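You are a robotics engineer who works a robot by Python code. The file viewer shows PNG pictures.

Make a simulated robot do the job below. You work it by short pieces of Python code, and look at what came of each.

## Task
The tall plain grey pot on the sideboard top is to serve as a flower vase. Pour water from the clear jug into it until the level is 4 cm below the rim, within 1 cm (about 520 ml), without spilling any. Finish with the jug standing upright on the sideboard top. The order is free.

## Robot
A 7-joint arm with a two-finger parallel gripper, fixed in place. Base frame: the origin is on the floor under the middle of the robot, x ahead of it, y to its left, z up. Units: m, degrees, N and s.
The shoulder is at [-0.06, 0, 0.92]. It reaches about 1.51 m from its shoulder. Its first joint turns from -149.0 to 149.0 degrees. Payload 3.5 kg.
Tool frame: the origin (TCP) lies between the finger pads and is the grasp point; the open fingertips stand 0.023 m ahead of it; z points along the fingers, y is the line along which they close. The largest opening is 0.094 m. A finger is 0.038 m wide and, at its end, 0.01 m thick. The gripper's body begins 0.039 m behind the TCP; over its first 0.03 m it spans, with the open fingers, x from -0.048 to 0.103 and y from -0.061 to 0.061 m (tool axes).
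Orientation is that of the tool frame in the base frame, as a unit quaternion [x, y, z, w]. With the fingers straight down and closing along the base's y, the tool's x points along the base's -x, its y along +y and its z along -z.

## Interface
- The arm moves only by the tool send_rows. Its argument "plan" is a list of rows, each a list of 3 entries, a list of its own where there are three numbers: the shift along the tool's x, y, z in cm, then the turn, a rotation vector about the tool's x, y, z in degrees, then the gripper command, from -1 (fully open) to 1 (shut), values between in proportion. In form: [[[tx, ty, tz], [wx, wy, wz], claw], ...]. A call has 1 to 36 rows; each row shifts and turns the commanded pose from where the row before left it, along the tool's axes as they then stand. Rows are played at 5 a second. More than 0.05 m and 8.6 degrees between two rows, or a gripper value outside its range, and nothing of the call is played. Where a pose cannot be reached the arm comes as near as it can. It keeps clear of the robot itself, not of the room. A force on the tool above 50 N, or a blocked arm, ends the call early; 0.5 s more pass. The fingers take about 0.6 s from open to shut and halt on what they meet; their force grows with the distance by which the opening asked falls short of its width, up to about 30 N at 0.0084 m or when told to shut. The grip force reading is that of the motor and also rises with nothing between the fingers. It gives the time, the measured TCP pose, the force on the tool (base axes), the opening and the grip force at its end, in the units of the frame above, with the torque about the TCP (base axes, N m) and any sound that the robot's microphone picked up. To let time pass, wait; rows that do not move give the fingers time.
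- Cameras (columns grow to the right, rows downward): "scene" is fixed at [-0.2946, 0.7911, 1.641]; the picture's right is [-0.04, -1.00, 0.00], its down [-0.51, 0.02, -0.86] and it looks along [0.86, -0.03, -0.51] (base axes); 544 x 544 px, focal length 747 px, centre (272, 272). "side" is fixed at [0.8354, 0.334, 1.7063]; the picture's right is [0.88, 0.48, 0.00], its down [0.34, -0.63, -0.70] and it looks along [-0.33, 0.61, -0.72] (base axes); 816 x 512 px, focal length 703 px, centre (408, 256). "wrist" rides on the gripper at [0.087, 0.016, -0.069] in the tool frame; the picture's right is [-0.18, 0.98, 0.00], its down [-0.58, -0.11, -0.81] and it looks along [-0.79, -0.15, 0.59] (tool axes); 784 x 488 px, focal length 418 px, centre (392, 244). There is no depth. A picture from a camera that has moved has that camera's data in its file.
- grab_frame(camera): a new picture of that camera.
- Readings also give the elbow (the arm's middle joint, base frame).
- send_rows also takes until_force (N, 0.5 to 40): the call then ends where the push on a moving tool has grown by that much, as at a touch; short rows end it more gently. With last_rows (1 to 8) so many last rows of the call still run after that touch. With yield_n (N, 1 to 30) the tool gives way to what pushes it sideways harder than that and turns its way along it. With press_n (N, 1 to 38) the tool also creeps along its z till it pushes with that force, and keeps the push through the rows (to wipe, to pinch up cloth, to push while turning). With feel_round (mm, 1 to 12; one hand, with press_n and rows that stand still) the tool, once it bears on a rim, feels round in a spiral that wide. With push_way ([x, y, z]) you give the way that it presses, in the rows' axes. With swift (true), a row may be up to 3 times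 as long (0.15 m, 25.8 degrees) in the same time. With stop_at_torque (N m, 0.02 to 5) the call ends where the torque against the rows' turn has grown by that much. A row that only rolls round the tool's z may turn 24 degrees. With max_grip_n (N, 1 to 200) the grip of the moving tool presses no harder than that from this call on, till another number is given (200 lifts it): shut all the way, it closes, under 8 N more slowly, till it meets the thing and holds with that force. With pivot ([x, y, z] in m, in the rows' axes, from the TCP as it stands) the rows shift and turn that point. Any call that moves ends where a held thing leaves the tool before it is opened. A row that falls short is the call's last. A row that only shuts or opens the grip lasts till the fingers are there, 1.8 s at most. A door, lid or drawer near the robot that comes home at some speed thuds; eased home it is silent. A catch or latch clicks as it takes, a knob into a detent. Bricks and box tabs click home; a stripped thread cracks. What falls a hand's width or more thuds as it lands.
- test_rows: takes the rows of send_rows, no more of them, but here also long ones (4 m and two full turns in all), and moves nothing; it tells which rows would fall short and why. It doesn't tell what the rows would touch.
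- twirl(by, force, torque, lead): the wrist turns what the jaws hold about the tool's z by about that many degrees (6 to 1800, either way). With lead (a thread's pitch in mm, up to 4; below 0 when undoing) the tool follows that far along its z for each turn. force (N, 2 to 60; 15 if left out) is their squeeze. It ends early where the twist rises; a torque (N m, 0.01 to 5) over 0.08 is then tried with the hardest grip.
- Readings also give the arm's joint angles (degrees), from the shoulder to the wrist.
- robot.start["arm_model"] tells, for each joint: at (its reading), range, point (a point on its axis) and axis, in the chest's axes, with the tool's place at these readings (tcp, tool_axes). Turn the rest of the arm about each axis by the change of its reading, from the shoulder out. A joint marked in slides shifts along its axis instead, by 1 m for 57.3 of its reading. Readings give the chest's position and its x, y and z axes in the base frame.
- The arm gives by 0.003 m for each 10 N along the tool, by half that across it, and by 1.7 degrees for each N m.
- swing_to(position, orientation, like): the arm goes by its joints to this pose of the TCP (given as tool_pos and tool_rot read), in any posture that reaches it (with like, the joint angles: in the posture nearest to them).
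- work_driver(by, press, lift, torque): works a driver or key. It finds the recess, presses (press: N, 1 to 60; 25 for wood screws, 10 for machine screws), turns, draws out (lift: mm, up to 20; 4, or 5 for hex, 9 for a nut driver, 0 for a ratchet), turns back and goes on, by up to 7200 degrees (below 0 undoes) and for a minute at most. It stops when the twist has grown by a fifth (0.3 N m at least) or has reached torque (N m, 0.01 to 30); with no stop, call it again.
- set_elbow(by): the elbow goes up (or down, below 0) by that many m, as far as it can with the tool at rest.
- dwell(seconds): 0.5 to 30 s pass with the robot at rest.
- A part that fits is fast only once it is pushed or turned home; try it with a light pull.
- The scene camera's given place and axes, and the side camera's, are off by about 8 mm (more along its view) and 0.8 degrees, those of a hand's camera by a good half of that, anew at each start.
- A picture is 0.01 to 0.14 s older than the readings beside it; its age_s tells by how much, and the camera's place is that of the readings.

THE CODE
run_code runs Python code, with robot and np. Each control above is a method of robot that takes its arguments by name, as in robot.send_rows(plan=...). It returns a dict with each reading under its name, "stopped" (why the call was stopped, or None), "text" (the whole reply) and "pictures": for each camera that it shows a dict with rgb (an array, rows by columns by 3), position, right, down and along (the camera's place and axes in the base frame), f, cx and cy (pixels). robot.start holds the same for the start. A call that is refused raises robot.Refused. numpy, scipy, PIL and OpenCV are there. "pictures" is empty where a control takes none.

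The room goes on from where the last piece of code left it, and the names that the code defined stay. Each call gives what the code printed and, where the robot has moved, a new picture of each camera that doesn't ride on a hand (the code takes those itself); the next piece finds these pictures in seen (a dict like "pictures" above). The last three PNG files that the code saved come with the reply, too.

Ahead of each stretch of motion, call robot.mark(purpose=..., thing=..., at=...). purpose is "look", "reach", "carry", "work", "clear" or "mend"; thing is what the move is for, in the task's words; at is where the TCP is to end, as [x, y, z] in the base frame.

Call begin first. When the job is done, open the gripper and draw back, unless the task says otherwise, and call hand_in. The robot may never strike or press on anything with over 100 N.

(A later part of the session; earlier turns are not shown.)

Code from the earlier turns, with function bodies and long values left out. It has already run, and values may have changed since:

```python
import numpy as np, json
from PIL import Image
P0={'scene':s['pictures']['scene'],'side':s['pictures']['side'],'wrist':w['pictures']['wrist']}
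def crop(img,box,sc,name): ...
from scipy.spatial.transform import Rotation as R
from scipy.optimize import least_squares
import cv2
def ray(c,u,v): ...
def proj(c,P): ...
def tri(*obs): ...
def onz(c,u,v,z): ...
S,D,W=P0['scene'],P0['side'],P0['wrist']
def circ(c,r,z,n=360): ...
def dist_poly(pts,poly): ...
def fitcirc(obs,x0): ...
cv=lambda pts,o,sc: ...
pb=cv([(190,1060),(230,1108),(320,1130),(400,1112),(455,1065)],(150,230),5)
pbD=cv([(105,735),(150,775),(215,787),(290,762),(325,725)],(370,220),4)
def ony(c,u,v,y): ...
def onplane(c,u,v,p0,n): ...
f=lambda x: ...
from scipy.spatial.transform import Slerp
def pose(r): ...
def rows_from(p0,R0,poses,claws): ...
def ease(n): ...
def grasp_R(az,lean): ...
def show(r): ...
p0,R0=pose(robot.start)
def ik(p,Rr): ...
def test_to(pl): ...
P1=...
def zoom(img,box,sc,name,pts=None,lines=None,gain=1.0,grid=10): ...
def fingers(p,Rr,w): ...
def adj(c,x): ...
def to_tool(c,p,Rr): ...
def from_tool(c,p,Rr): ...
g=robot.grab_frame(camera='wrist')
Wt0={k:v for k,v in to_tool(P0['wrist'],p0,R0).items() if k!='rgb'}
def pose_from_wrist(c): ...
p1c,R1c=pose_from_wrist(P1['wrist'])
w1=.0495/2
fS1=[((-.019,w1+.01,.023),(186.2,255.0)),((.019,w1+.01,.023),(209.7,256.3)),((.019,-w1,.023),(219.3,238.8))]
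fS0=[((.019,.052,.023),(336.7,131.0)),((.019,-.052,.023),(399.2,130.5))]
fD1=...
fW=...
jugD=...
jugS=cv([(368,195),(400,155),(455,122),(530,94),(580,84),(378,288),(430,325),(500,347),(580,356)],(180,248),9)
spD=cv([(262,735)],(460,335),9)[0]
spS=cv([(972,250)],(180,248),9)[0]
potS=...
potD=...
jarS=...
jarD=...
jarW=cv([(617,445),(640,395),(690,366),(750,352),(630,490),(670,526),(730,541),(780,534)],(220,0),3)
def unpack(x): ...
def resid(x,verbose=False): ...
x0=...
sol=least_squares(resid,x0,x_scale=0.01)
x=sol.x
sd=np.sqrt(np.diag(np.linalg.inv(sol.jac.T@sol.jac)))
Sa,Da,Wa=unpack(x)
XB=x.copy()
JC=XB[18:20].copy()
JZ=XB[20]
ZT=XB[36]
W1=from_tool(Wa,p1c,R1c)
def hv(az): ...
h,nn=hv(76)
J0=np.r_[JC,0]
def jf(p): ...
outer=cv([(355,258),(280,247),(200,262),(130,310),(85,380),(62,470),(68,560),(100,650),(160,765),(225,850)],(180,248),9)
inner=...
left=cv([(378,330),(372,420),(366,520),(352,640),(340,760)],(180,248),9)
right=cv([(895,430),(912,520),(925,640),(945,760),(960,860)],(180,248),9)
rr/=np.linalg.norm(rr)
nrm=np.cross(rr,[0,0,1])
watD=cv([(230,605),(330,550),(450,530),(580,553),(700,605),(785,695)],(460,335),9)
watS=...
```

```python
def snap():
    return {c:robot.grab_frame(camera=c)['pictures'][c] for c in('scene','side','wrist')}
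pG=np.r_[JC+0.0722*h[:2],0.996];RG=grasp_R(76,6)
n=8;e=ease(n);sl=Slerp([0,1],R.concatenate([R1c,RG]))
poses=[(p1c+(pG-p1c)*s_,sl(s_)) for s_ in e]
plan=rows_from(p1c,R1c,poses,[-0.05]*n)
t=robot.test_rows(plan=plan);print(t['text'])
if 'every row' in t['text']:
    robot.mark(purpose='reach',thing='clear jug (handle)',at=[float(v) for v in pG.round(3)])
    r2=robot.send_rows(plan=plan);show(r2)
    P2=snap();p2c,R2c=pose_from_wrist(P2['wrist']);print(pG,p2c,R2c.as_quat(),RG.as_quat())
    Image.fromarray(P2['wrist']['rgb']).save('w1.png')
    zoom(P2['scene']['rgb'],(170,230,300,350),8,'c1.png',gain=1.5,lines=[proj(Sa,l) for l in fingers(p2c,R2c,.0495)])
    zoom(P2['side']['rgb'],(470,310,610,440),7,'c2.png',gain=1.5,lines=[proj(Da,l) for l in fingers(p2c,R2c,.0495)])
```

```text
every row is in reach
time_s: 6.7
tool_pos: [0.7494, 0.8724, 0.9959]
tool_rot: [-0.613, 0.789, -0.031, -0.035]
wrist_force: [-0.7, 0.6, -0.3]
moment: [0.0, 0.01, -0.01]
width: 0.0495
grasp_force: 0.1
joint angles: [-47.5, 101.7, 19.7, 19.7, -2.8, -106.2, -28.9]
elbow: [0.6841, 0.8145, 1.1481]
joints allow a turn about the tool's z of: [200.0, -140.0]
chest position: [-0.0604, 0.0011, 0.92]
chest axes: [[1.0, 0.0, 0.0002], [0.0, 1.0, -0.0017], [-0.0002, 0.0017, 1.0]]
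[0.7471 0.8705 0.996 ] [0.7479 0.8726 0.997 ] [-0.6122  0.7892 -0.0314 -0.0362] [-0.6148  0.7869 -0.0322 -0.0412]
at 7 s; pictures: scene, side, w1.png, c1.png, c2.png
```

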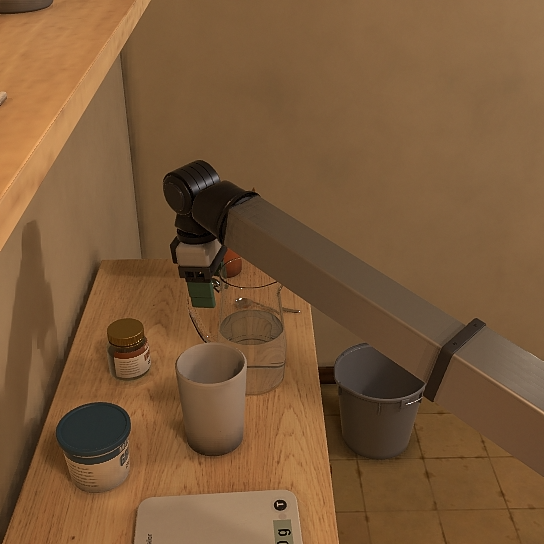

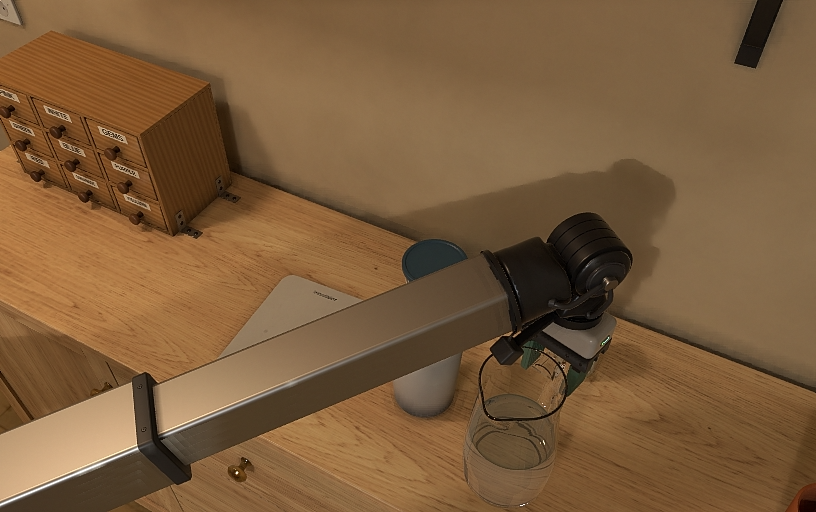

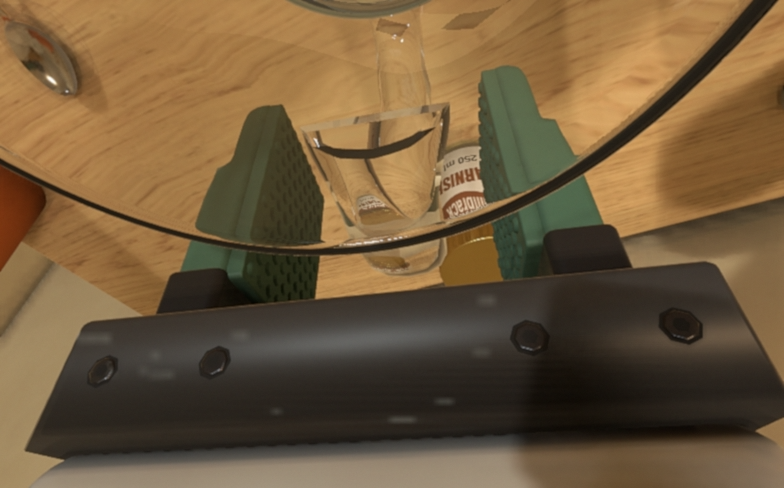

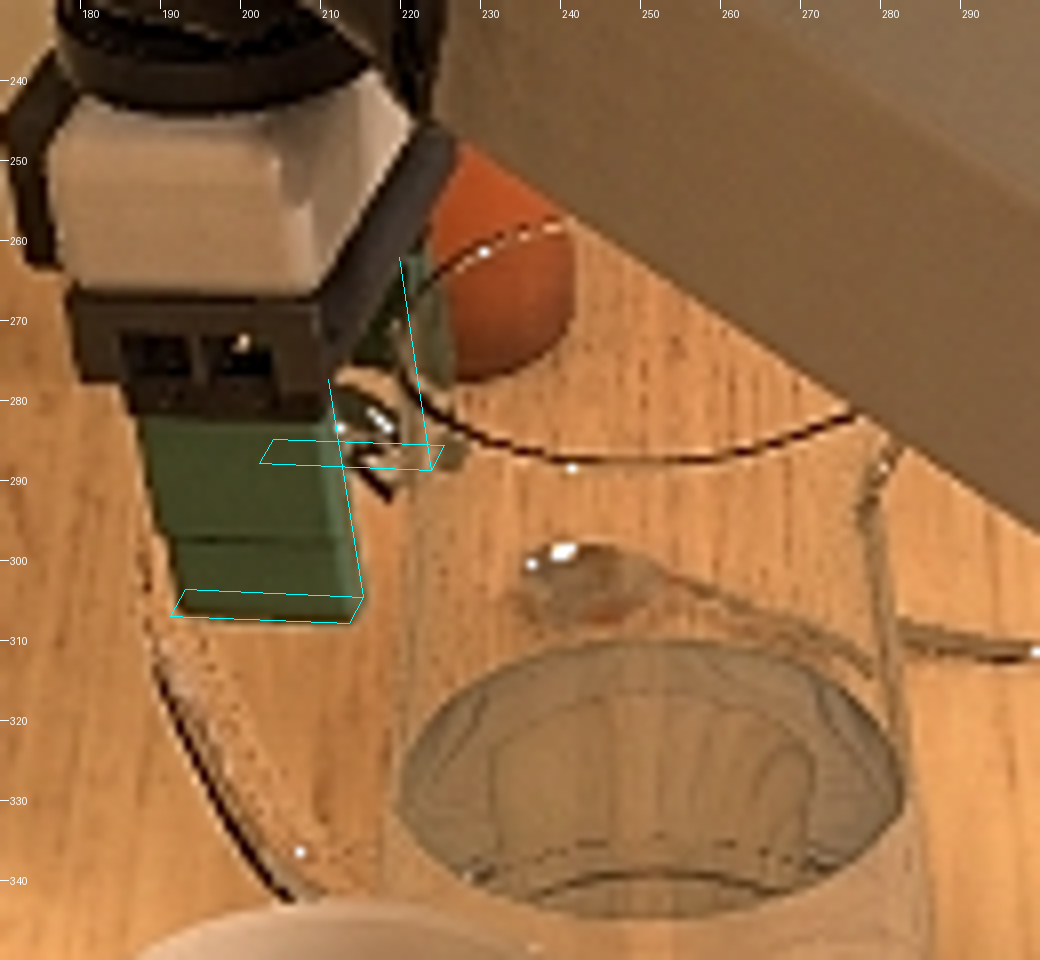

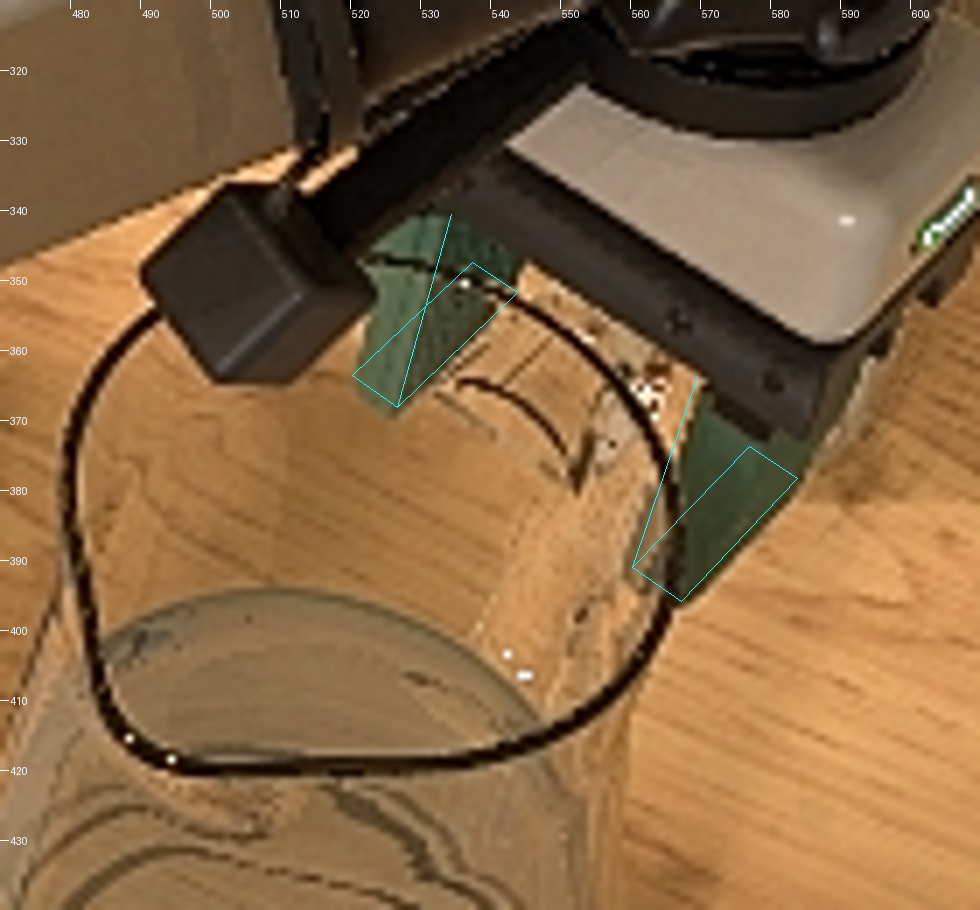

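```python
img=P2['wrist']['rgb'].astype(float).mean(2)
guess=np.array([(10,168),(60,196),(100,213),(150,230),(350,250),(400,243),(450,229),(600,153),(650,115),(700,72),(740,30)],float)
pts=[]
for u,v in guess:
    col=cv2.GaussianBlur(img,(3,3),0)[int(v)-14:int(v)+15,int(u)];th=(col.min()+np.median(col[[0,1,2,-1,-2,-3]]))/2
    k=np.where(col<th)[0]; pts.append((u+.5,int(v)-14+k.mean()+.5))
rimW=np.array(pts);print(rimW.round(1).tolist())
W2=from_tool(Wa,p2c,R2c)
f=lambda x:dist_poly(rimW,proj(W2,circ(x[:2],0.049,x[2],720)[(60):(260)]))
s_=least_squares(f,[*JC,JZ],x_scale=.01);print(s_.x,np.abs(s_.fun).mean(),JC,JZ)
Jw=np.r_[s_.x[:2],0]
def jf2(p): return np.array([(p-Jw)@h,(p-Jw)@nn,p[2]])
print('tcp',jf2(p2c))
for a in [(.019,.0105,.023),(.019,-.0105,.023),(.026,0,-.039)]: print(a,jf2(p2c+R2c.apply(a)))
for uv in [(303,129),(451,103)]:
    print('root',jf2(onplane(W2,*uv,Jw+0.044*h,h)))
for uv,z in [((347,228),1.006),((441,212),1.006),((363,262),1.003),((446,255),1.003)]: print('handle',jf2(onz(W2,*uv,z)))
zoom(P2['wrist']['rgb'],(260,60,540,300),4,'c1.png',grid=20)
```

```text
[[10.5, 174.2], [60.5, 191.5], [100.5, 208.5], [150.5, 226.0], [350.5, 250.5], [400.5, 243.5], [450.5, 231.0], [600.5, 154.5], [650.5, 115.5], [700.5, 70.0], [740.5, 28.0]]
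[0.727  0.7928 1.0365] 8.067605162365432 [0.7297 0.8004] 1.029069158126077
tcp [ 0.0825 -0.001   0.997 ]
(0.019, 0.0105, 0.023) [0.0614 0.0096 0.9759]
(0.019, -0.0105, 0.023) [ 0.0613 -0.0114  0.976 ]
(0.026, 0, -0.039) [ 0.0603 -0.0006  1.0383]
root [ 0.044  -0.0076  1.0173]
root [0.044  0.0149 1.0165]
handle [ 0.0774 -0.0107  1.006 ]
handle [0.0758 0.011  1.006 ]
handle [ 0.0936 -0.0111  1.003 ]
handle [0.0942 0.0106 1.003 ]
at 7 s; pictures: c1.png
```

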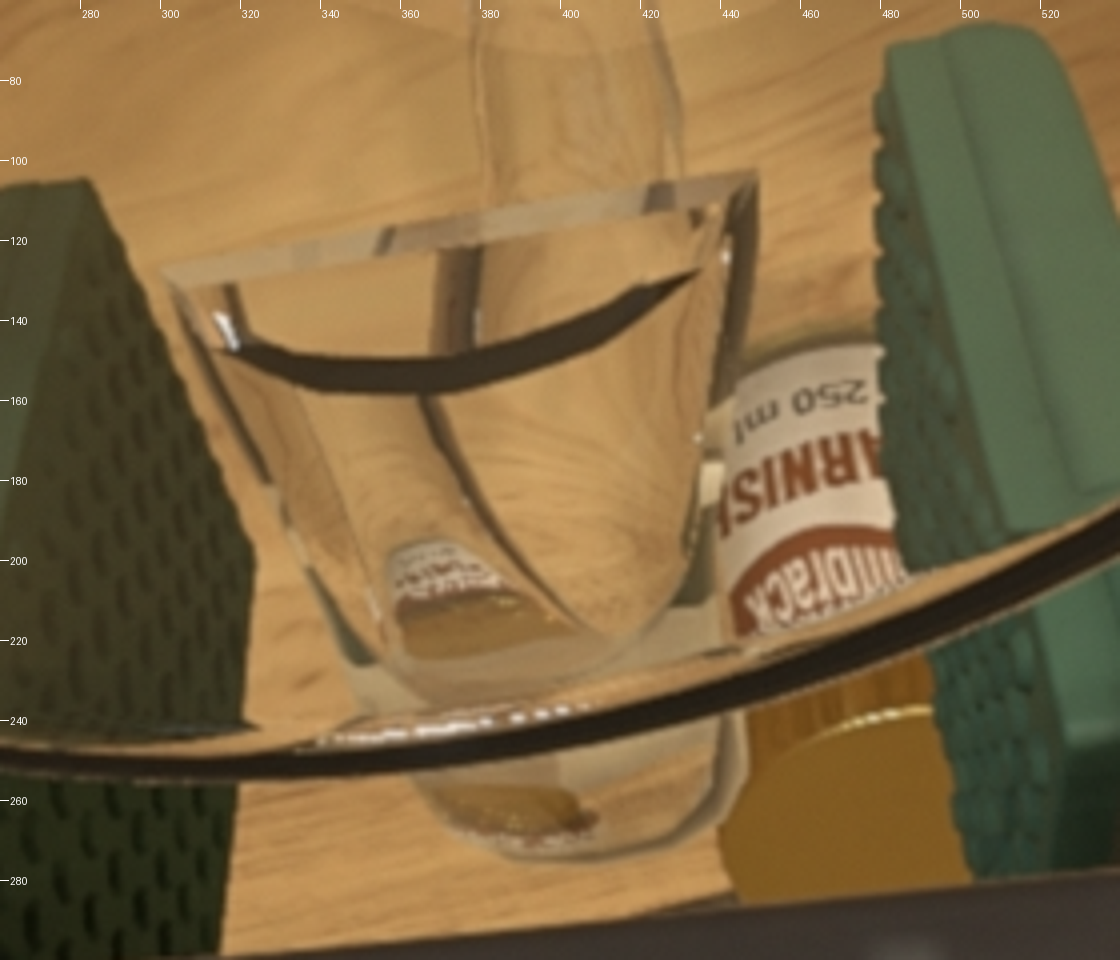

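```python
rimW2=np.array([(100,210),(150,227),(200,239),(300,249),(350,247),(400,240),(450,227),(500,207),(600,150),(650,111),(700,65),(740,22)],float)
def arc(x,r):
    t=np.radians(np.linspace(-10,165,500)); return np.stack([x[0]+r*np.cos(t),x[1]+r*np.sin(t),x[2]+0*t],-1)
f=lambda x:dist_poly(rimW2,proj(W2,arc(x,0.049)))
s_=least_squares(f,[*JC,JZ],x_scale=.01);print(s_.x,np.abs(s_.fun).mean(),JC,JZ)
Jw=np.r_[s_.x[:2],0]
print('tcp',jf2(p2c))
for a in [(.019,.0105,.023),(.019,-.0105,.023),(.026,0,-.039)]: print(a,jf2(p2c+R2c.apply(a)))
for uv in [(300,128),(450,102)]:
    print('root',jf2(onplane(W2,*uv,Jw+0.044*h,h)))
for uv,z in [((347,228),1.006),((441,212),1.006),((363,256),1.003),((447,248),1.003)]: print('handle',jf2(onz(W2,*uv,z)))
zoom(P2['wrist']['rgb'],(0,0,784,300),1.5,'c1.png',grid=0,lines=[proj(W2,arc(s_.x,.049)),proj(W2,arc([*JC,JZ],.049))])
```

```text
[0.7302 0.8001 1.0308] 0.4385957104980592 [0.7297 0.8004] 1.029069158126077
tcp [0.0746 0.0003 0.997 ]
(0.019, 0.0105, 0.023) [0.0535 0.0108 0.9759]
(0.019, -0.0105, 0.023) [ 0.0534 -0.0102  0.976 ]
(0.026, 0, -0.039) [0.0524 0.0007 1.0383]
root [ 0.044  -0.012   1.0034]
root [0.044  0.0164 1.0026]
handle [ 0.0695 -0.0095  1.006 ]
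handle [0.0679 0.0122 1.006 ]
handle [ 0.0833 -0.0092  1.003 ]
handle [0.0836 0.0124 1.003 ]
at 7 s; pictures: c1.png
```

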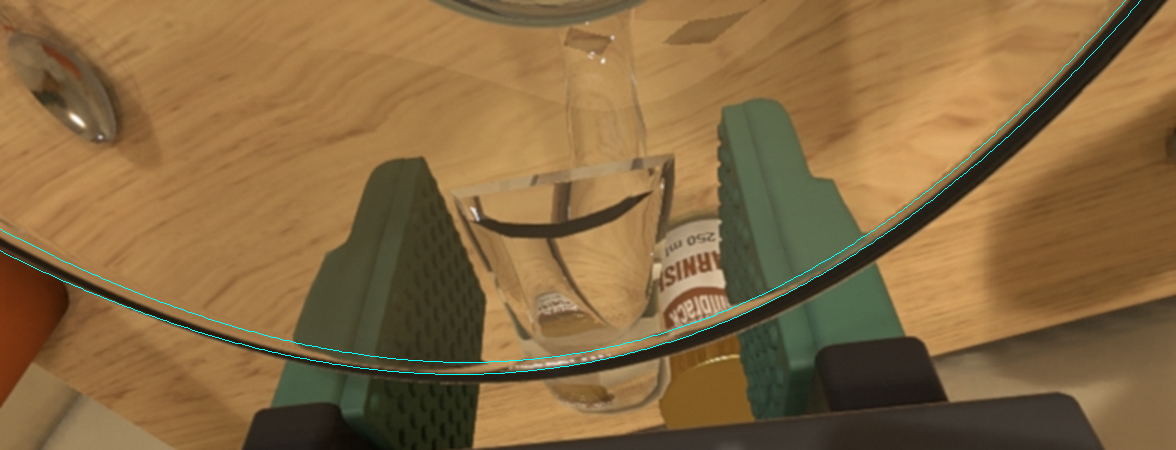

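```python
d=-0.004*h+0.001*nn+np.array([0,0,-0.003])
poses=[(p2c+d*0.5,R2c),(p2c+d,R2c),(p2c+d,R2c),(p2c+d,R2c),(p2c+d,R2c)]
plan=rows_from(p2c,R2c,poses,[0.1,0.25,0.45,1,1])
robot.mark(purpose='reach',thing='clear jug (handle)',at=[float(v) for v in (p2c+d).round(3)])
r3=robot.send_rows(plan=plan);show(r3)
P3=snap();p3c,R3c=pose_from_wrist(P3['wrist']);print(p2c+d,p3c,R3c.as_quat())
Image.fromarray(P3['wrist']['rgb']).save('w1.png')
zoom(P3['scene']['rgb'],(170,230,300,350),8,'c1.png',gain=1.5,lines=[proj(Sa,circ(JC,.049,JZ))])
zoom(P3['side']['rgb'],(470,310,610,440),7,'c2.png',gain=1.5,lines=[proj(Da,circ(JC,.049,JZ))])
```

```text
time_s: 8.2
tool_pos: [0.7482, 0.8685, 0.9942]
tool_rot: [-0.613, 0.788, -0.03, -0.038]
wrist_force: [1.8, 2.9, 1.2]
mean force: [1.16, 2.8, 1.53]
moment: [-0.02, 0.04, -0.04]
width: 0.0301
grasp_force: 29.6
joint angles: [-47.4, 101.6, 19.6, 19.6, -2.8, -106.4, -29.1]
elbow: [0.6844, 0.8111, 1.1482]
joints allow a turn about the tool's z of: [200.0, -140.0]
chest position: [-0.06, 0.0015, 0.9198]
chest axes: [[1.0, 0.0, 0.0002], [0.0, 1.0, -0.0018], [-0.0002, 0.0018, 1.0]]
[0.746  0.8689 0.994 ] [0.7469 0.8691 0.9943] [-0.6134  0.7882 -0.0328 -0.038 ]
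at 8 s; pictures: scene, side, w1.png, c1.png, c2.png
```

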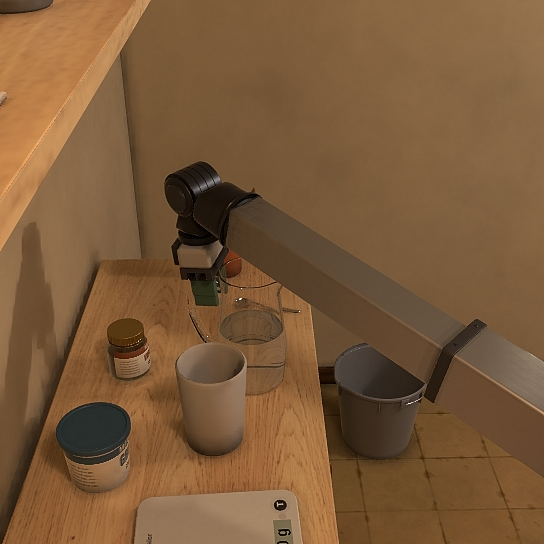

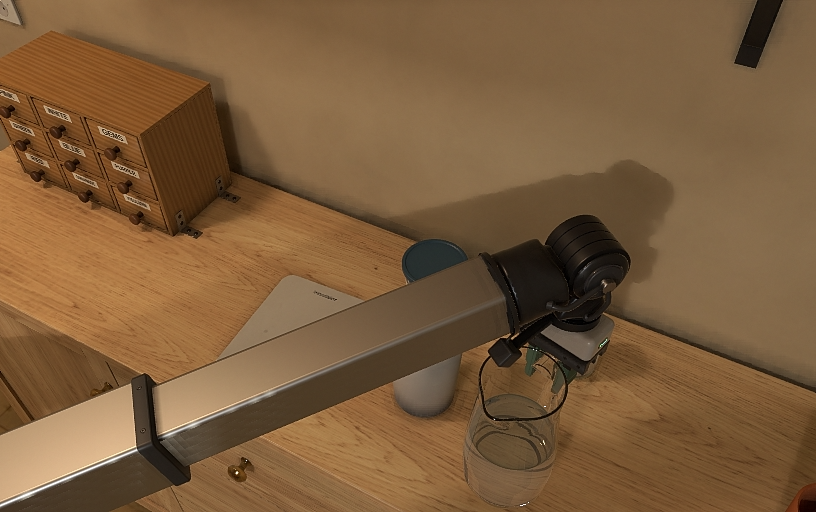

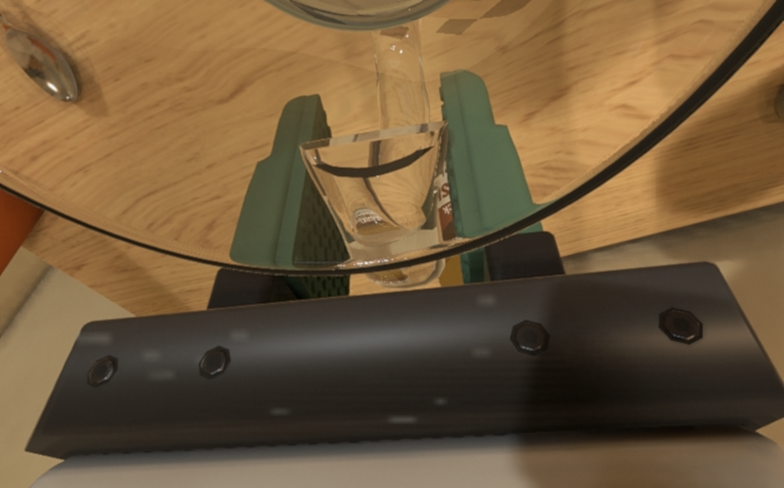

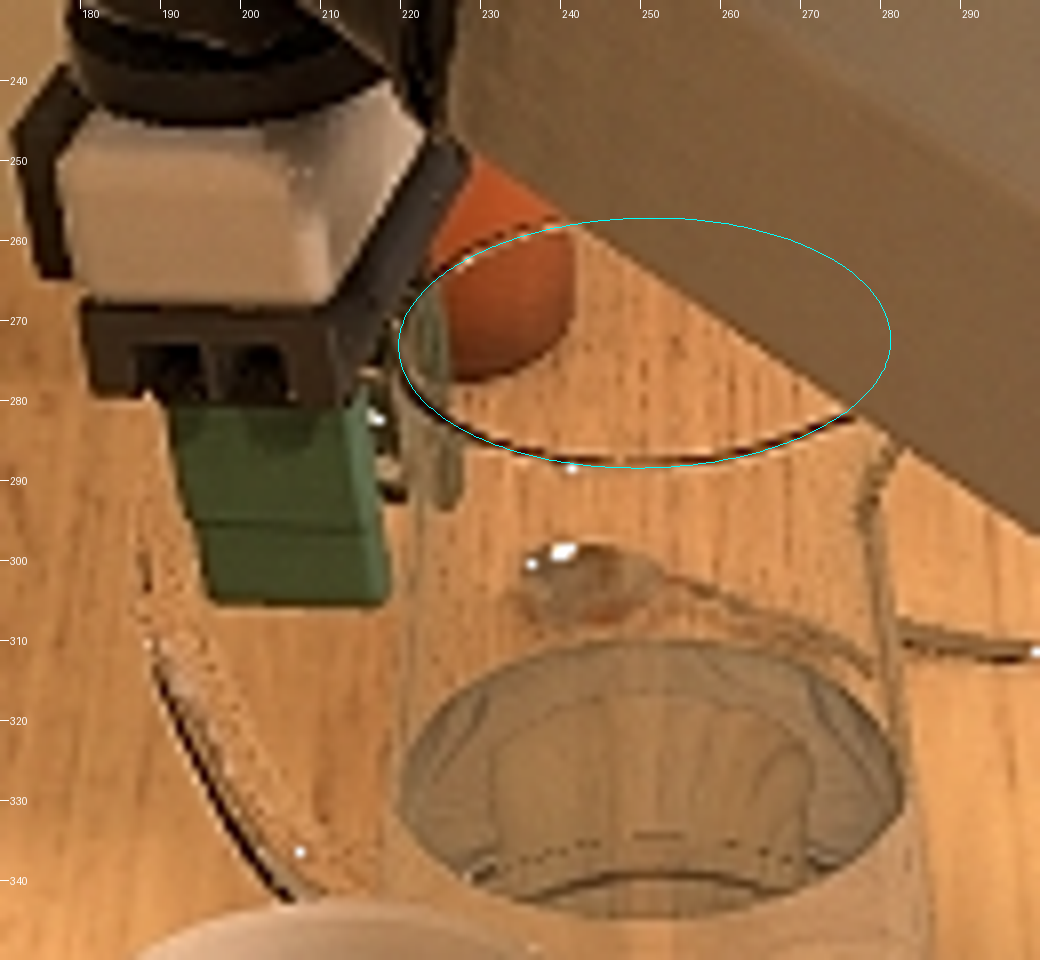

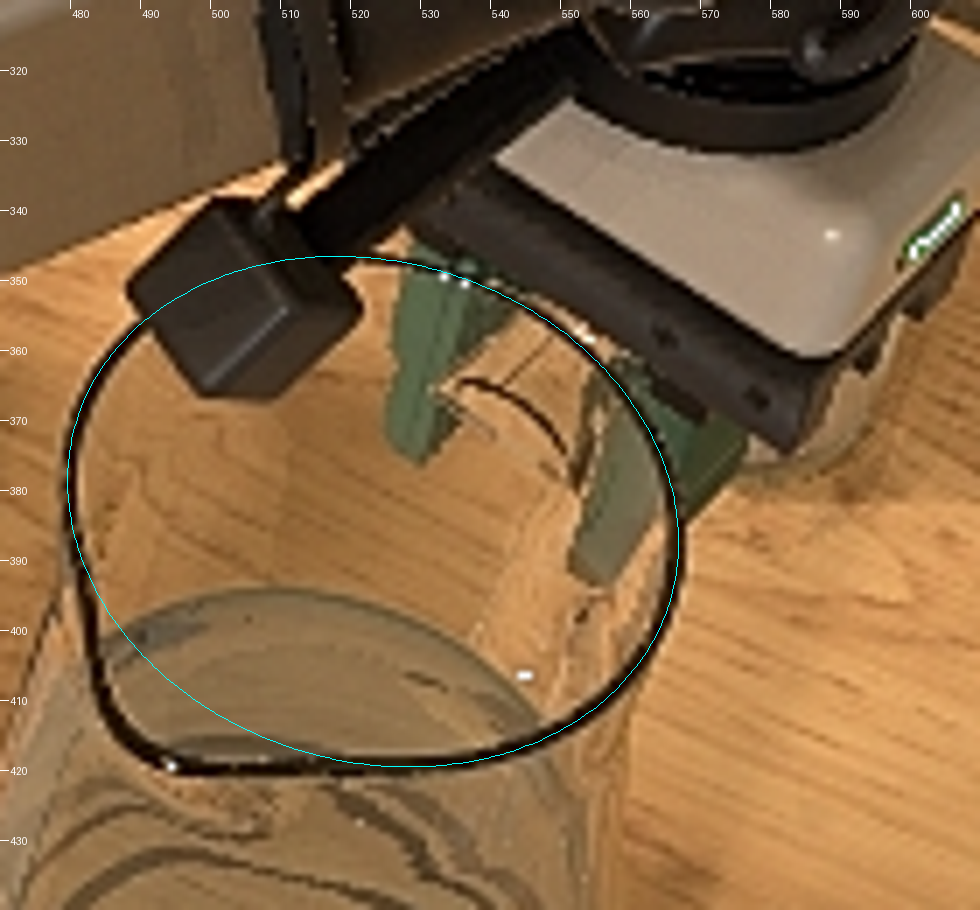

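```python
W3=from_tool(Wa,p3c,R3c)
for a,b in(((300,128),(552.5,380.3)),((450,102),(532.3,365.8))):
    p,e_=tri((W2,*a),(Da,*b));print('root corner',jf(p),e_)
for sg in(1,-1):
    for z in(.023,0,-.01,-.028): print(sg,z,jf(p3c+R3c.apply([.019,sg*.015,z])))
zoom(P3['wrist']['rgb'],(270,60,510,300),4.5,'c1.png',grid=20,lines=[proj(W3,l) for l in fingers(p3c,R3c,.0301)])
# half width of the handle along its centre line, from the open-finger picture
cl=np.array([(0.044,0.996),(0.05,0.999),(0.056,1.0015),(0.062,1.003),(0.07,1.004),(0.078,1.003),(0.086,0.999),(0.094,0.990),(0.1,0.975)])
L=[]
for hw in(0.0105,0.0125,0.015):
    for sg in(1,-1): L.append(proj(W2,np.array([J0+r*h+(sg*hw+0.001)*nn+[0,0,z] for r,z in cl])))
pp=np.concatenate(L)
zoom(P2['wrist']['rgb'],(270,80,490,290),5,'c2.png',grid=20,pts=pp,lines=L)
zoom(P1['side']['rgb'],(525,335,585,395),16,'c3.png',gain=1.4,pts=np.concatenate([proj(Da,np.array([J0+r*h+(sg*.0105+0.001)*nn+[0,0,z] for r,z in cl])) for sg in(1,-1)]))
```

```text
root corner [ 0.0467 -0.0148  0.9969] [0.0009, 0.0009]
root corner [0.0491 0.0161 0.9933] [0.0001, 0.0001]
1 0.023 [0.0497 0.0149 0.9732]
1 0 [0.052  0.015  0.9961]
1 -0.01 [0.053  0.0151 1.006 ]
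1 -0.028 [0.0548 0.0151 1.024 ]
-1 0.023 [ 0.0496 -0.0151  0.9734]
-1 0 [ 0.0519 -0.015   0.9962]
-1 -0.01 [ 0.0529 -0.0149  1.0062]
-1 -0.028 [ 0.0547 -0.0149  1.0241]
at 8 s; pictures: c1.png, c2.png, c3.png
```

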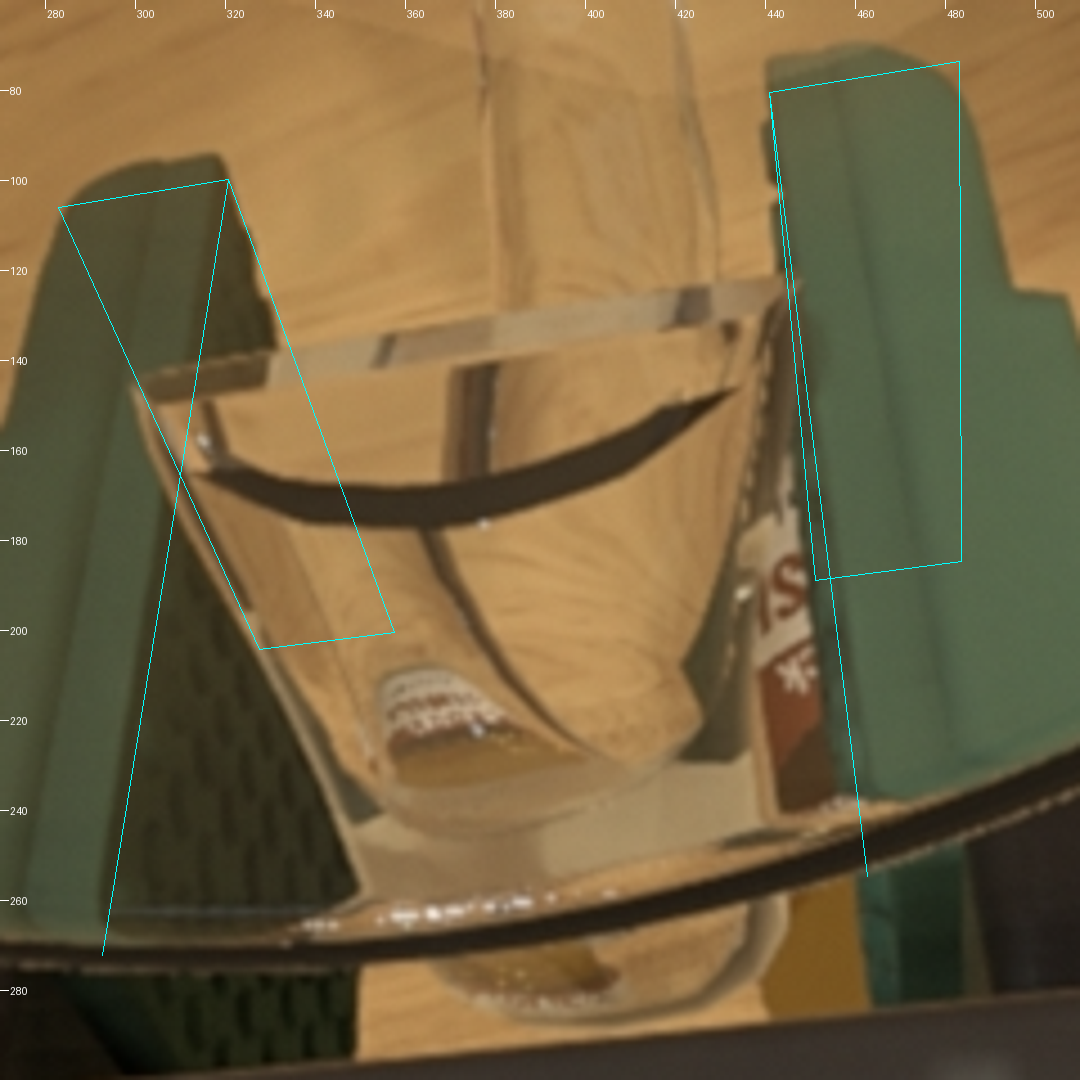

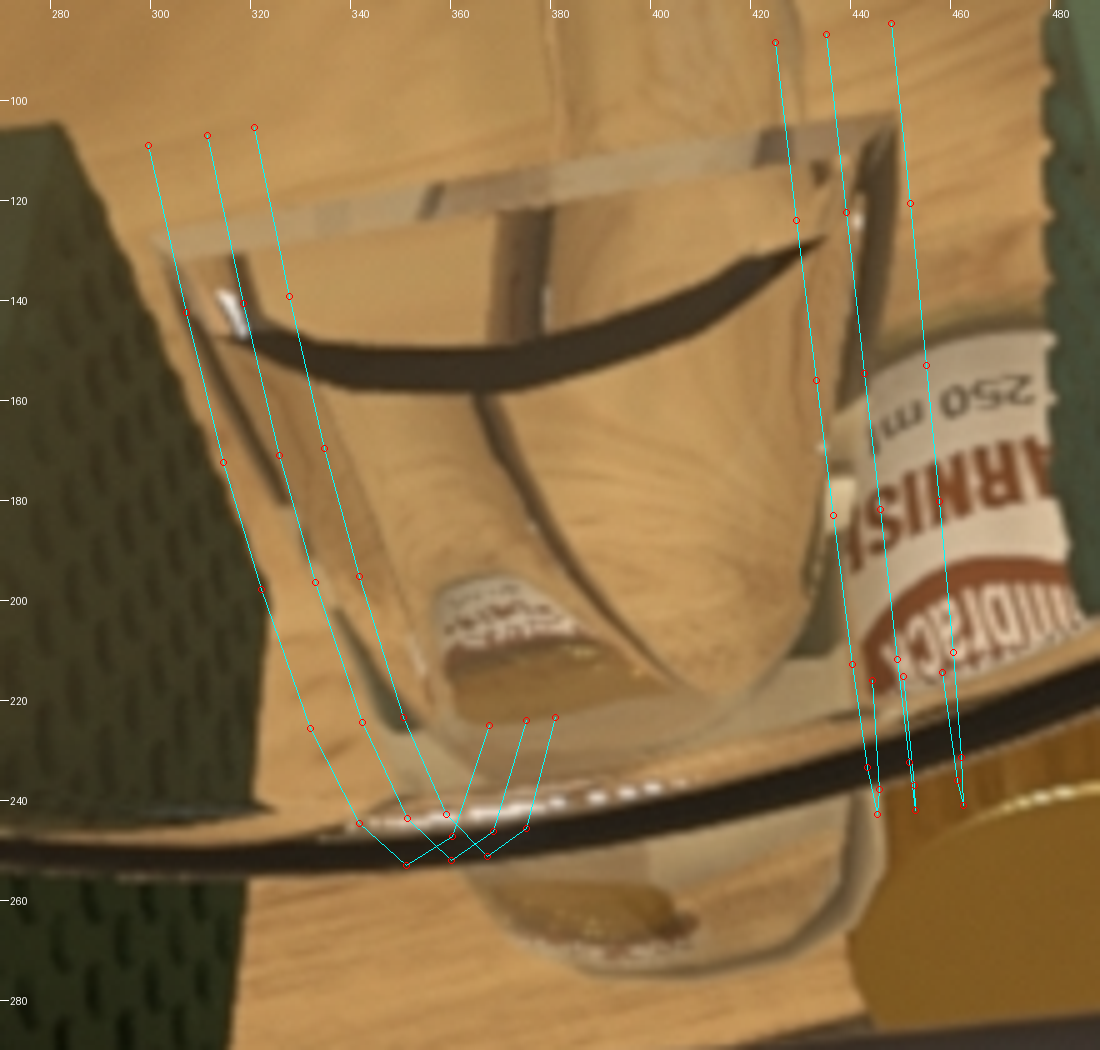

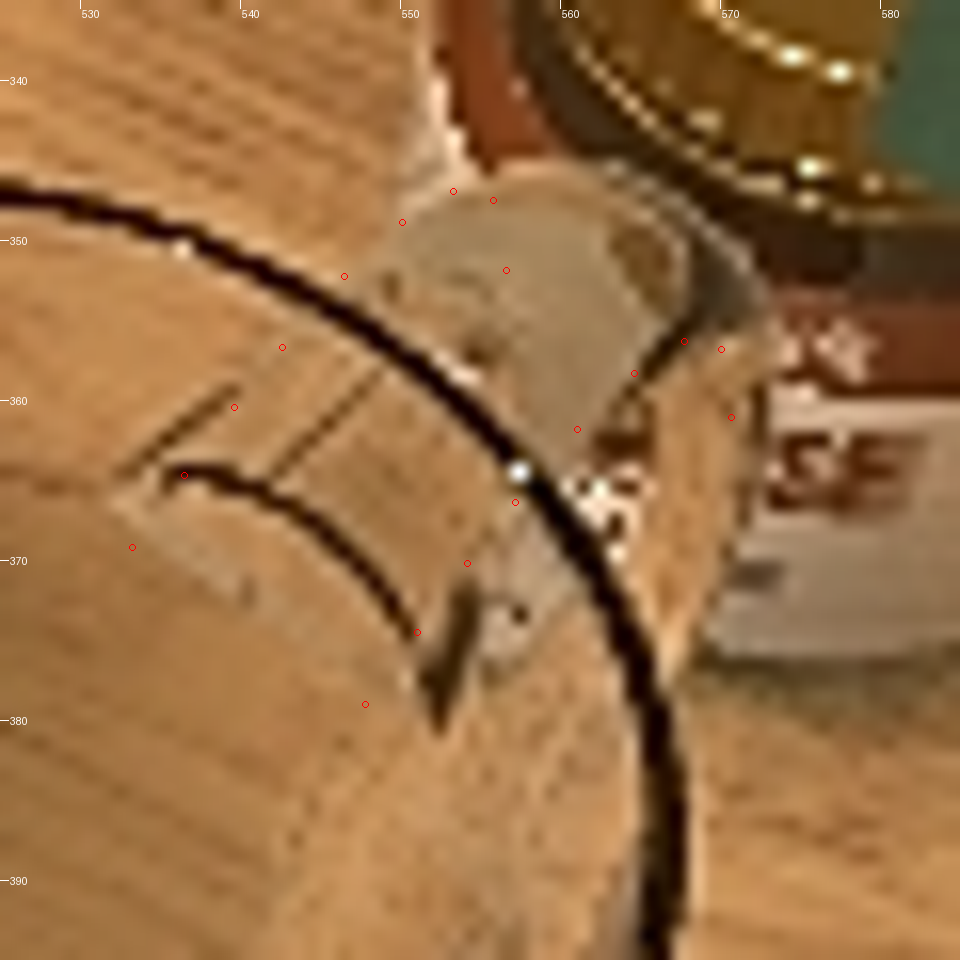

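```python
n=10;e=ease(n)
poses=[(p3c+[0,0,0.025*s_],R3c) for s_ in e]+[(p3c+[0,0,0.025],R3c)]*4
plan=rows_from(p3c,R3c,poses,[1]*len(poses))
t=robot.test_rows(plan=plan);print(t['text'])
robot.mark(purpose='carry',thing='clear jug',at=[float(v) for v in (p3c+[0,0,.025]).round(3)])
r4=robot.send_rows(plan=plan);show(r4)
P4=snap();p4c,R4c=pose_from_wrist(P4['wrist']);print(p4c,R4c.as_quat())
Image.fromarray(P4['wrist']['rgb']).save('w1.png')
def rigid(pts,pa,Ra,pb_,Rb): return pb_+Rb.apply(Ra.inv().apply(pts-pa))
rim4=rigid(circ(JC,.049,JZ),p3c,R3c,p4c,R4c)
zoom(P4['scene']['rgb'],(160,220,310,410),5.5,'c1.png',gain=1.5,lines=[proj(Sa,rim4)])
zoom(P4['side']['rgb'],(450,300,620,512),5,'c2.png',gain=1.5,lines=[proj(Da,rim4)])
```

```text
every row is in reach
time_s: 11.1
tool_pos: [0.747, 0.8696, 1.0197]
tool_rot: [-0.613, 0.788, -0.031, -0.035]
wrist_force: [-0.4, 0.5, -8.7]
mean force: [-0.1, 0.6, -8.6]
moment: [0.17, -0.03, 0.02]
width: 0.024
grasp_force: 30.1
joint angles: [-47.5, 102.9, 19.7, 19.7, -2.9, -107.5, -29.1]
elbow: [0.6853, 0.8132, 1.1726]
joints allow a turn about the tool's z of: [200.0, -140.0]
chest position: [-0.0598, 0.0017, 0.9198]
chest axes: [[1.0, 0.0, 0.0], [0.0, 1.0, -0.0021], [0.0, 0.0021, 1.0]]
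[0.7459 0.8694 1.0212] [-0.6135  0.7881 -0.0331 -0.0373]
at 11 s; pictures: scene, side, w1.png, c1.png, c2.png
```

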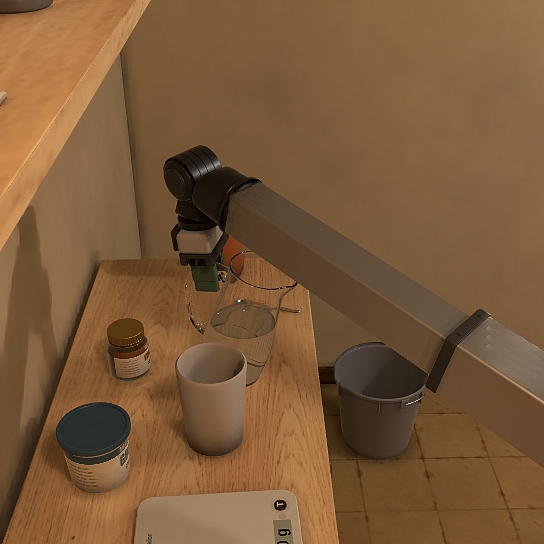

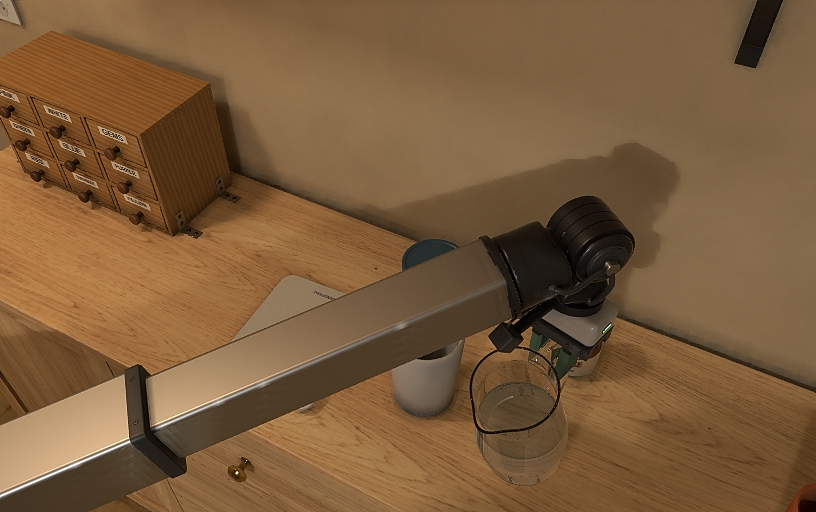

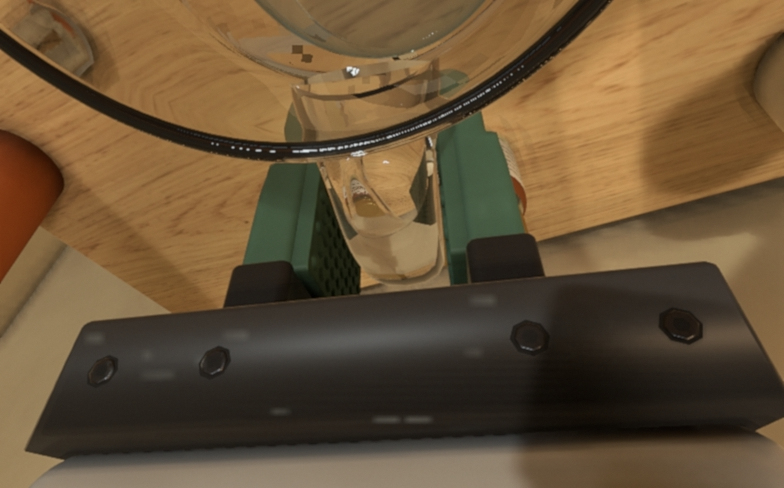

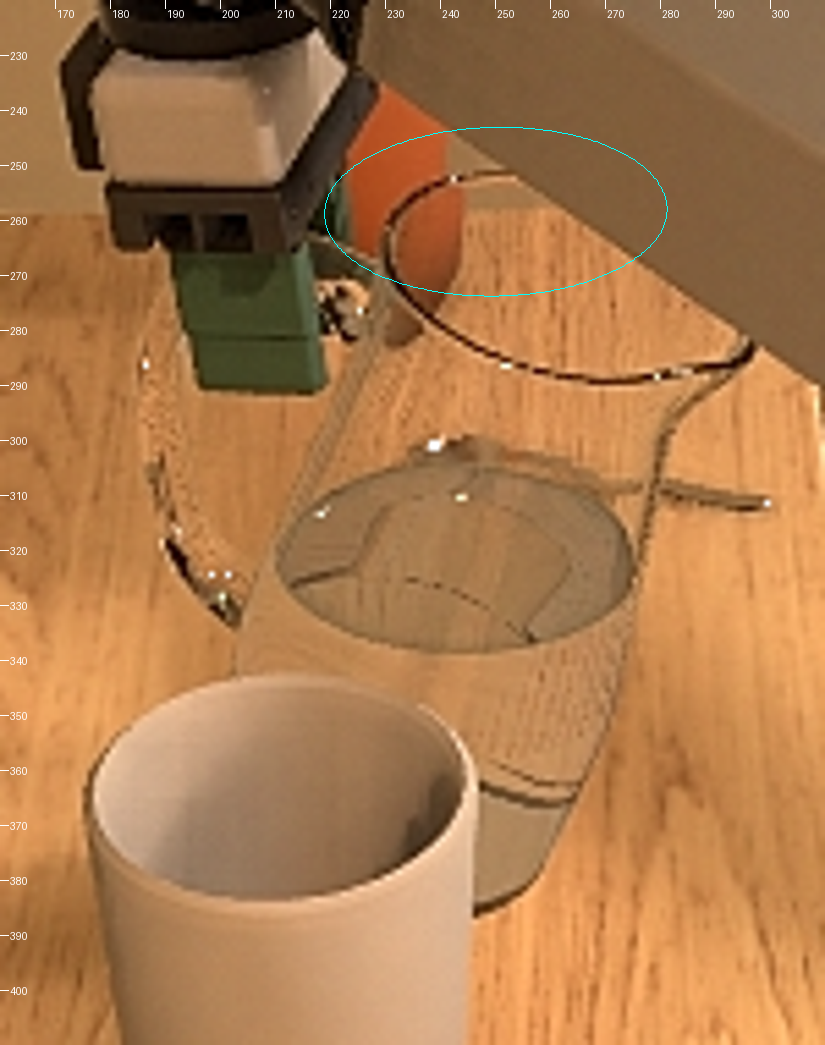

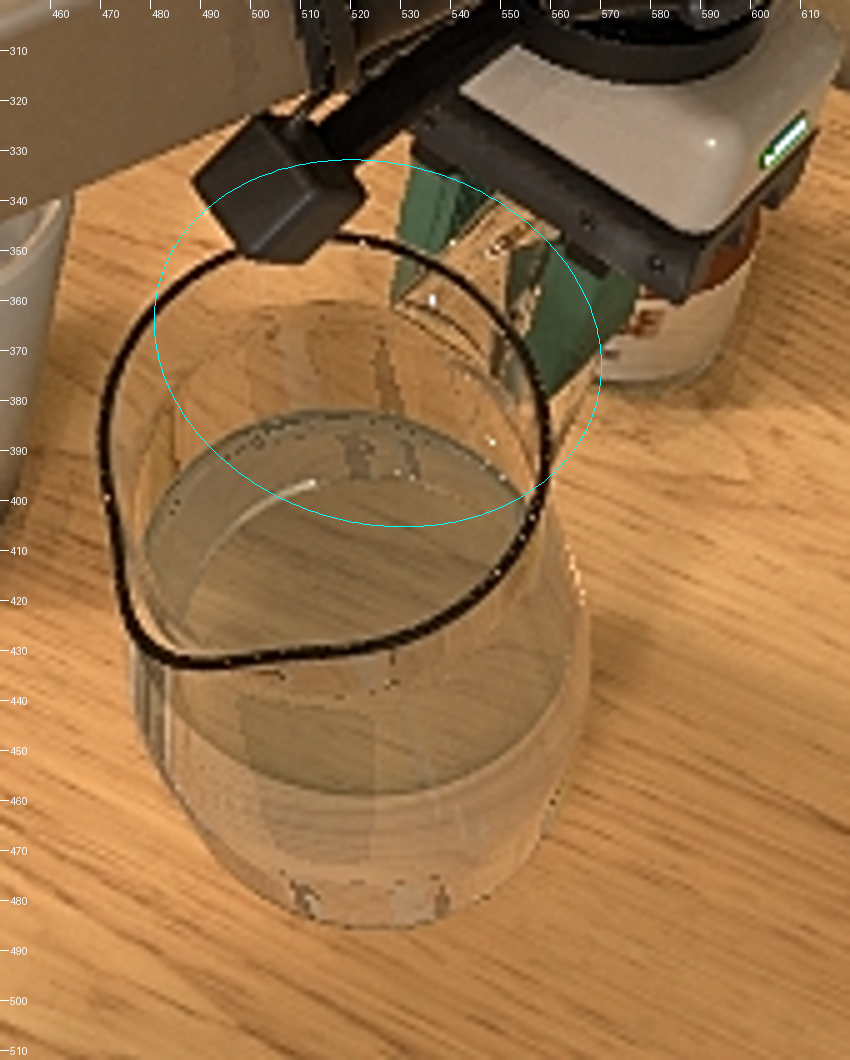

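```python
# jug model in its own frame: x toward the handle, z up from the table
H=JZ-ZT
rimD_all=cv([(180,370),(205,275),(270,195),(380,127),(520,103),(660,127),(790,185),(880,268),(940,365),(960,470),(935,590),(870,675),(780,725),(680,753),(560,761),(430,763),(340,765),(290,752),(255,725),(225,680),(207,600),(195,520),(181,440)],(460,335),9)
q=np.array([jf(onz(Da,*p,JZ)) for p in rimD_all]);ang=np.degrees(np.arctan2(q[:,1],q[:,0]))%360;rad=np.hypot(q[:,0],q[:,1])
print(np.c_[ang,rad][np.argsort(ang)].round(4).tolist())
def rim_model(n=240):
    t=np.linspace(0,2*np.pi,n);dd=np.degrees(np.abs(t-np.pi));r=0.049+0.0125*np.exp(-(dd/22)**2)
    return np.stack([r*np.cos(t),r*np.sin(t),H+0*t],-1)
RIM=rim_model()
Rj0=R.from_euler('z',76,degrees=True);pj0=np.r_[JC,ZT]
print('model check',dist_poly(rimD_all,proj(Da,pj0+Rj0.apply(RIM))).round(1))
def fitjug(obs,pg,Rg):
    def f(x):
        pts=pg+x[:3]+(R.from_rotvec(x[3:])*Rg).apply(RIM-[0,0,H])
        return np.concatenate([dist_poly(p,proj(c,pts))/s for c,p,s in obs])
    s_=least_squares(f,np.zeros(6),x_scale=[.003]*3+[.05]*3);Q=R.from_rotvec(s_.x[3:])*Rg
    return pg+s_.x[:3]-Q.apply([0,0,H]),Q,np.abs(s_.fun).mean()
oS=cv([(388,245),(400,205),(455,178),(510,172),(410,298),(460,340),(505,365),(590,380),(660,376),(735,364),(752,348)],(160,220),5.5)
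oD=cv([(235,252),(170,290),(125,350),(104,440),(110,520),(122,595),(145,645),(200,662),(300,655),(400,638),(480,590),(535,510),(546,420),(520,340),(450,272),(362,241)],(450,300),5)
pj4,Rj4,e_=fitjug([(Sa,oS,1),(Da,oD,1)],np.r_[JC-0.015*h[:2],JZ+.005],Rj0*R.from_euler('y',-18,degrees=True))
print(pj4,Rj4.as_euler('ZYX',degrees=True),e_)
print('tcp in jug frame',Rj4.inv().apply(p4c-pj4),'before',Rj0.inv().apply(p3c-pj0))
for a in [(.019,.012,.023),(.019,.012,0),(.019,.012,-.01)]: print(a,Rj4.inv().apply(p4c+R4c.apply(a)-pj4))
for rb in(.05,.055,.058):
    e1=pj4+Rj4.apply([-rb,0,0]);print('edge',rb,e1,(p4c-e1)@h)
for zc in(.06,.07,.08):
    c1=pj4+Rj4.apply([0,0,zc]);print('com',zc,(p4c-c1)@h)
```

```text
[[21.4295, 0.0486], [42.9521, 0.0493], [65.3803, 0.0492], [87.5063, 0.0488], [105.9818, 0.0491], [123.8562, 0.0488], [136.2136, 0.049], [149.7683, 0.0504], [161.626, 0.0544], [171.7461, 0.0597], [178.0917, 0.0616], [183.0923, 0.0618], [188.5241, 0.0597], [197.9237, 0.0542], [214.5267, 0.0495], [231.6524, 0.0486], [247.2541, 0.0486], [263.5002, 0.0492], [281.7073, 0.0491], [303.439, 0.0487], [322.0079, 0.0488], [340.7246, 0.0486], [359.909, 0.049]]
model check [0.2 0.  0.2 0.2 0.2 0.2 0.  0.3 0.2 0.3 0.1 0.2 0.4 0.4 0.5 0.9 0.  0.4
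 0.2 0.1 0.7 0.5 0.2]
[0.7441 0.8367 0.8348] [ 75.7846 -15.4125  -1.5802] 0.24255998668155943
tcp in jug frame [0.0805 0.0016 0.1714] before [ 0.0708 -0.0001  0.1741]
(0.019, 0.012, 0.023) [0.0545 0.0139 0.157 ]
(0.019, 0.012, 0) [0.0628 0.0134 0.1785]
(0.019, 0.012, -0.01) [0.0664 0.0132 0.1878]
edge 0.05 [0.7323 0.79   0.8215] 0.0803225590465682
edge 0.055 [0.7311 0.7853 0.8202] 0.08514271145859204
edge 0.058 [0.7304 0.7825 0.8194] 0.08803480290580634
com 0.06 0.04805465715354021
com 0.07 0.050710260858075264
com 0.08 0.053365864562610214
at 11 s; pictures: none, as the robot has not moved
```

```python
edge=pj4+Rj4.apply([-0.055,0,0]);piv=p4c+R4c.apply([.019,0,-.002])
ax=Rj4.apply([0,1,0]);ax[2]=0;ax/=np.linalg.norm(ax)
n=12;e=ease(n);poses=[]
for s_ in e:
    pv=edge+R.from_rotvec(ax*np.radians(15.4*s_)).apply(piv-edge)
    poses.append((p4c+pv-piv+[0,0,-0.0007*s_],R4c))
poses+=[poses[-1]]*2
print(poses[-1][0])
plan=rows_from(p4c,R4c,poses,[1]*len(poses))
t=robot.test_rows(plan=plan);print(t['text'])
if 'every row' in t['text']:
    robot.mark(purpose='mend',thing='clear jug (set it upright again)',at=[float(v) for v in poses[-1][0].round(3)])
    r5=robot.send_rows(plan=plan);show(r5)
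    P5=snap();p5c,R5c=pose_from_wrist(P5['wrist']);print(p5c,R5c.as_quat())
    Image.fromarray(P5['wrist']['rgb']).save('w1.png')
    pr=np.r_[(edge+0.055*h)[:2],ZT]
    zoom(P5['scene']['rgb'],(130,220,300,410),5.5,'c1.png',gain=1.5,lines=[proj(Sa,pr+Rj0.apply(RIM))])
    zoom(P5['side']['rgb'],(460,280,640,500),5,'c2.png',gain=1.5,lines=[proj(Da,pr+Rj0.apply(RIM))])
```

```text
[0.759  0.9197 0.9956]
every row is in reach
time_s: 14.0
tool_pos: [0.761, 0.92, 0.997]
tool_rot: [-0.613, 0.788, -0.031, -0.037]
wrist_force: [1.0, 4.2, -1.5]
mean force: [1.31, 4.54, -1.46]
moment: [-0.07, 0.0, 0.03]
width: 0.0236
grasp_force: 29.9
joint angles: [-48.6, 101.4, 20.9, 20.9, -2.8, -106.2, -27.9]
elbow: [0.7007, 0.8615, 1.1517]
joints allow a turn about the tool's z of: [200.0, -140.0]
chest position: [-0.0599, 0.0017, 0.9198]
chest axes: [[1.0, 0.0, 0.0001], [0.0, 1.0, -0.002], [-0.0001, 0.002, 1.0]]
[0.7595 0.92   0.9971] [-0.6134  0.7882 -0.0337 -0.0382]
at 14 s; pictures: scene, side, w1.png, c1.png, c2.png
```

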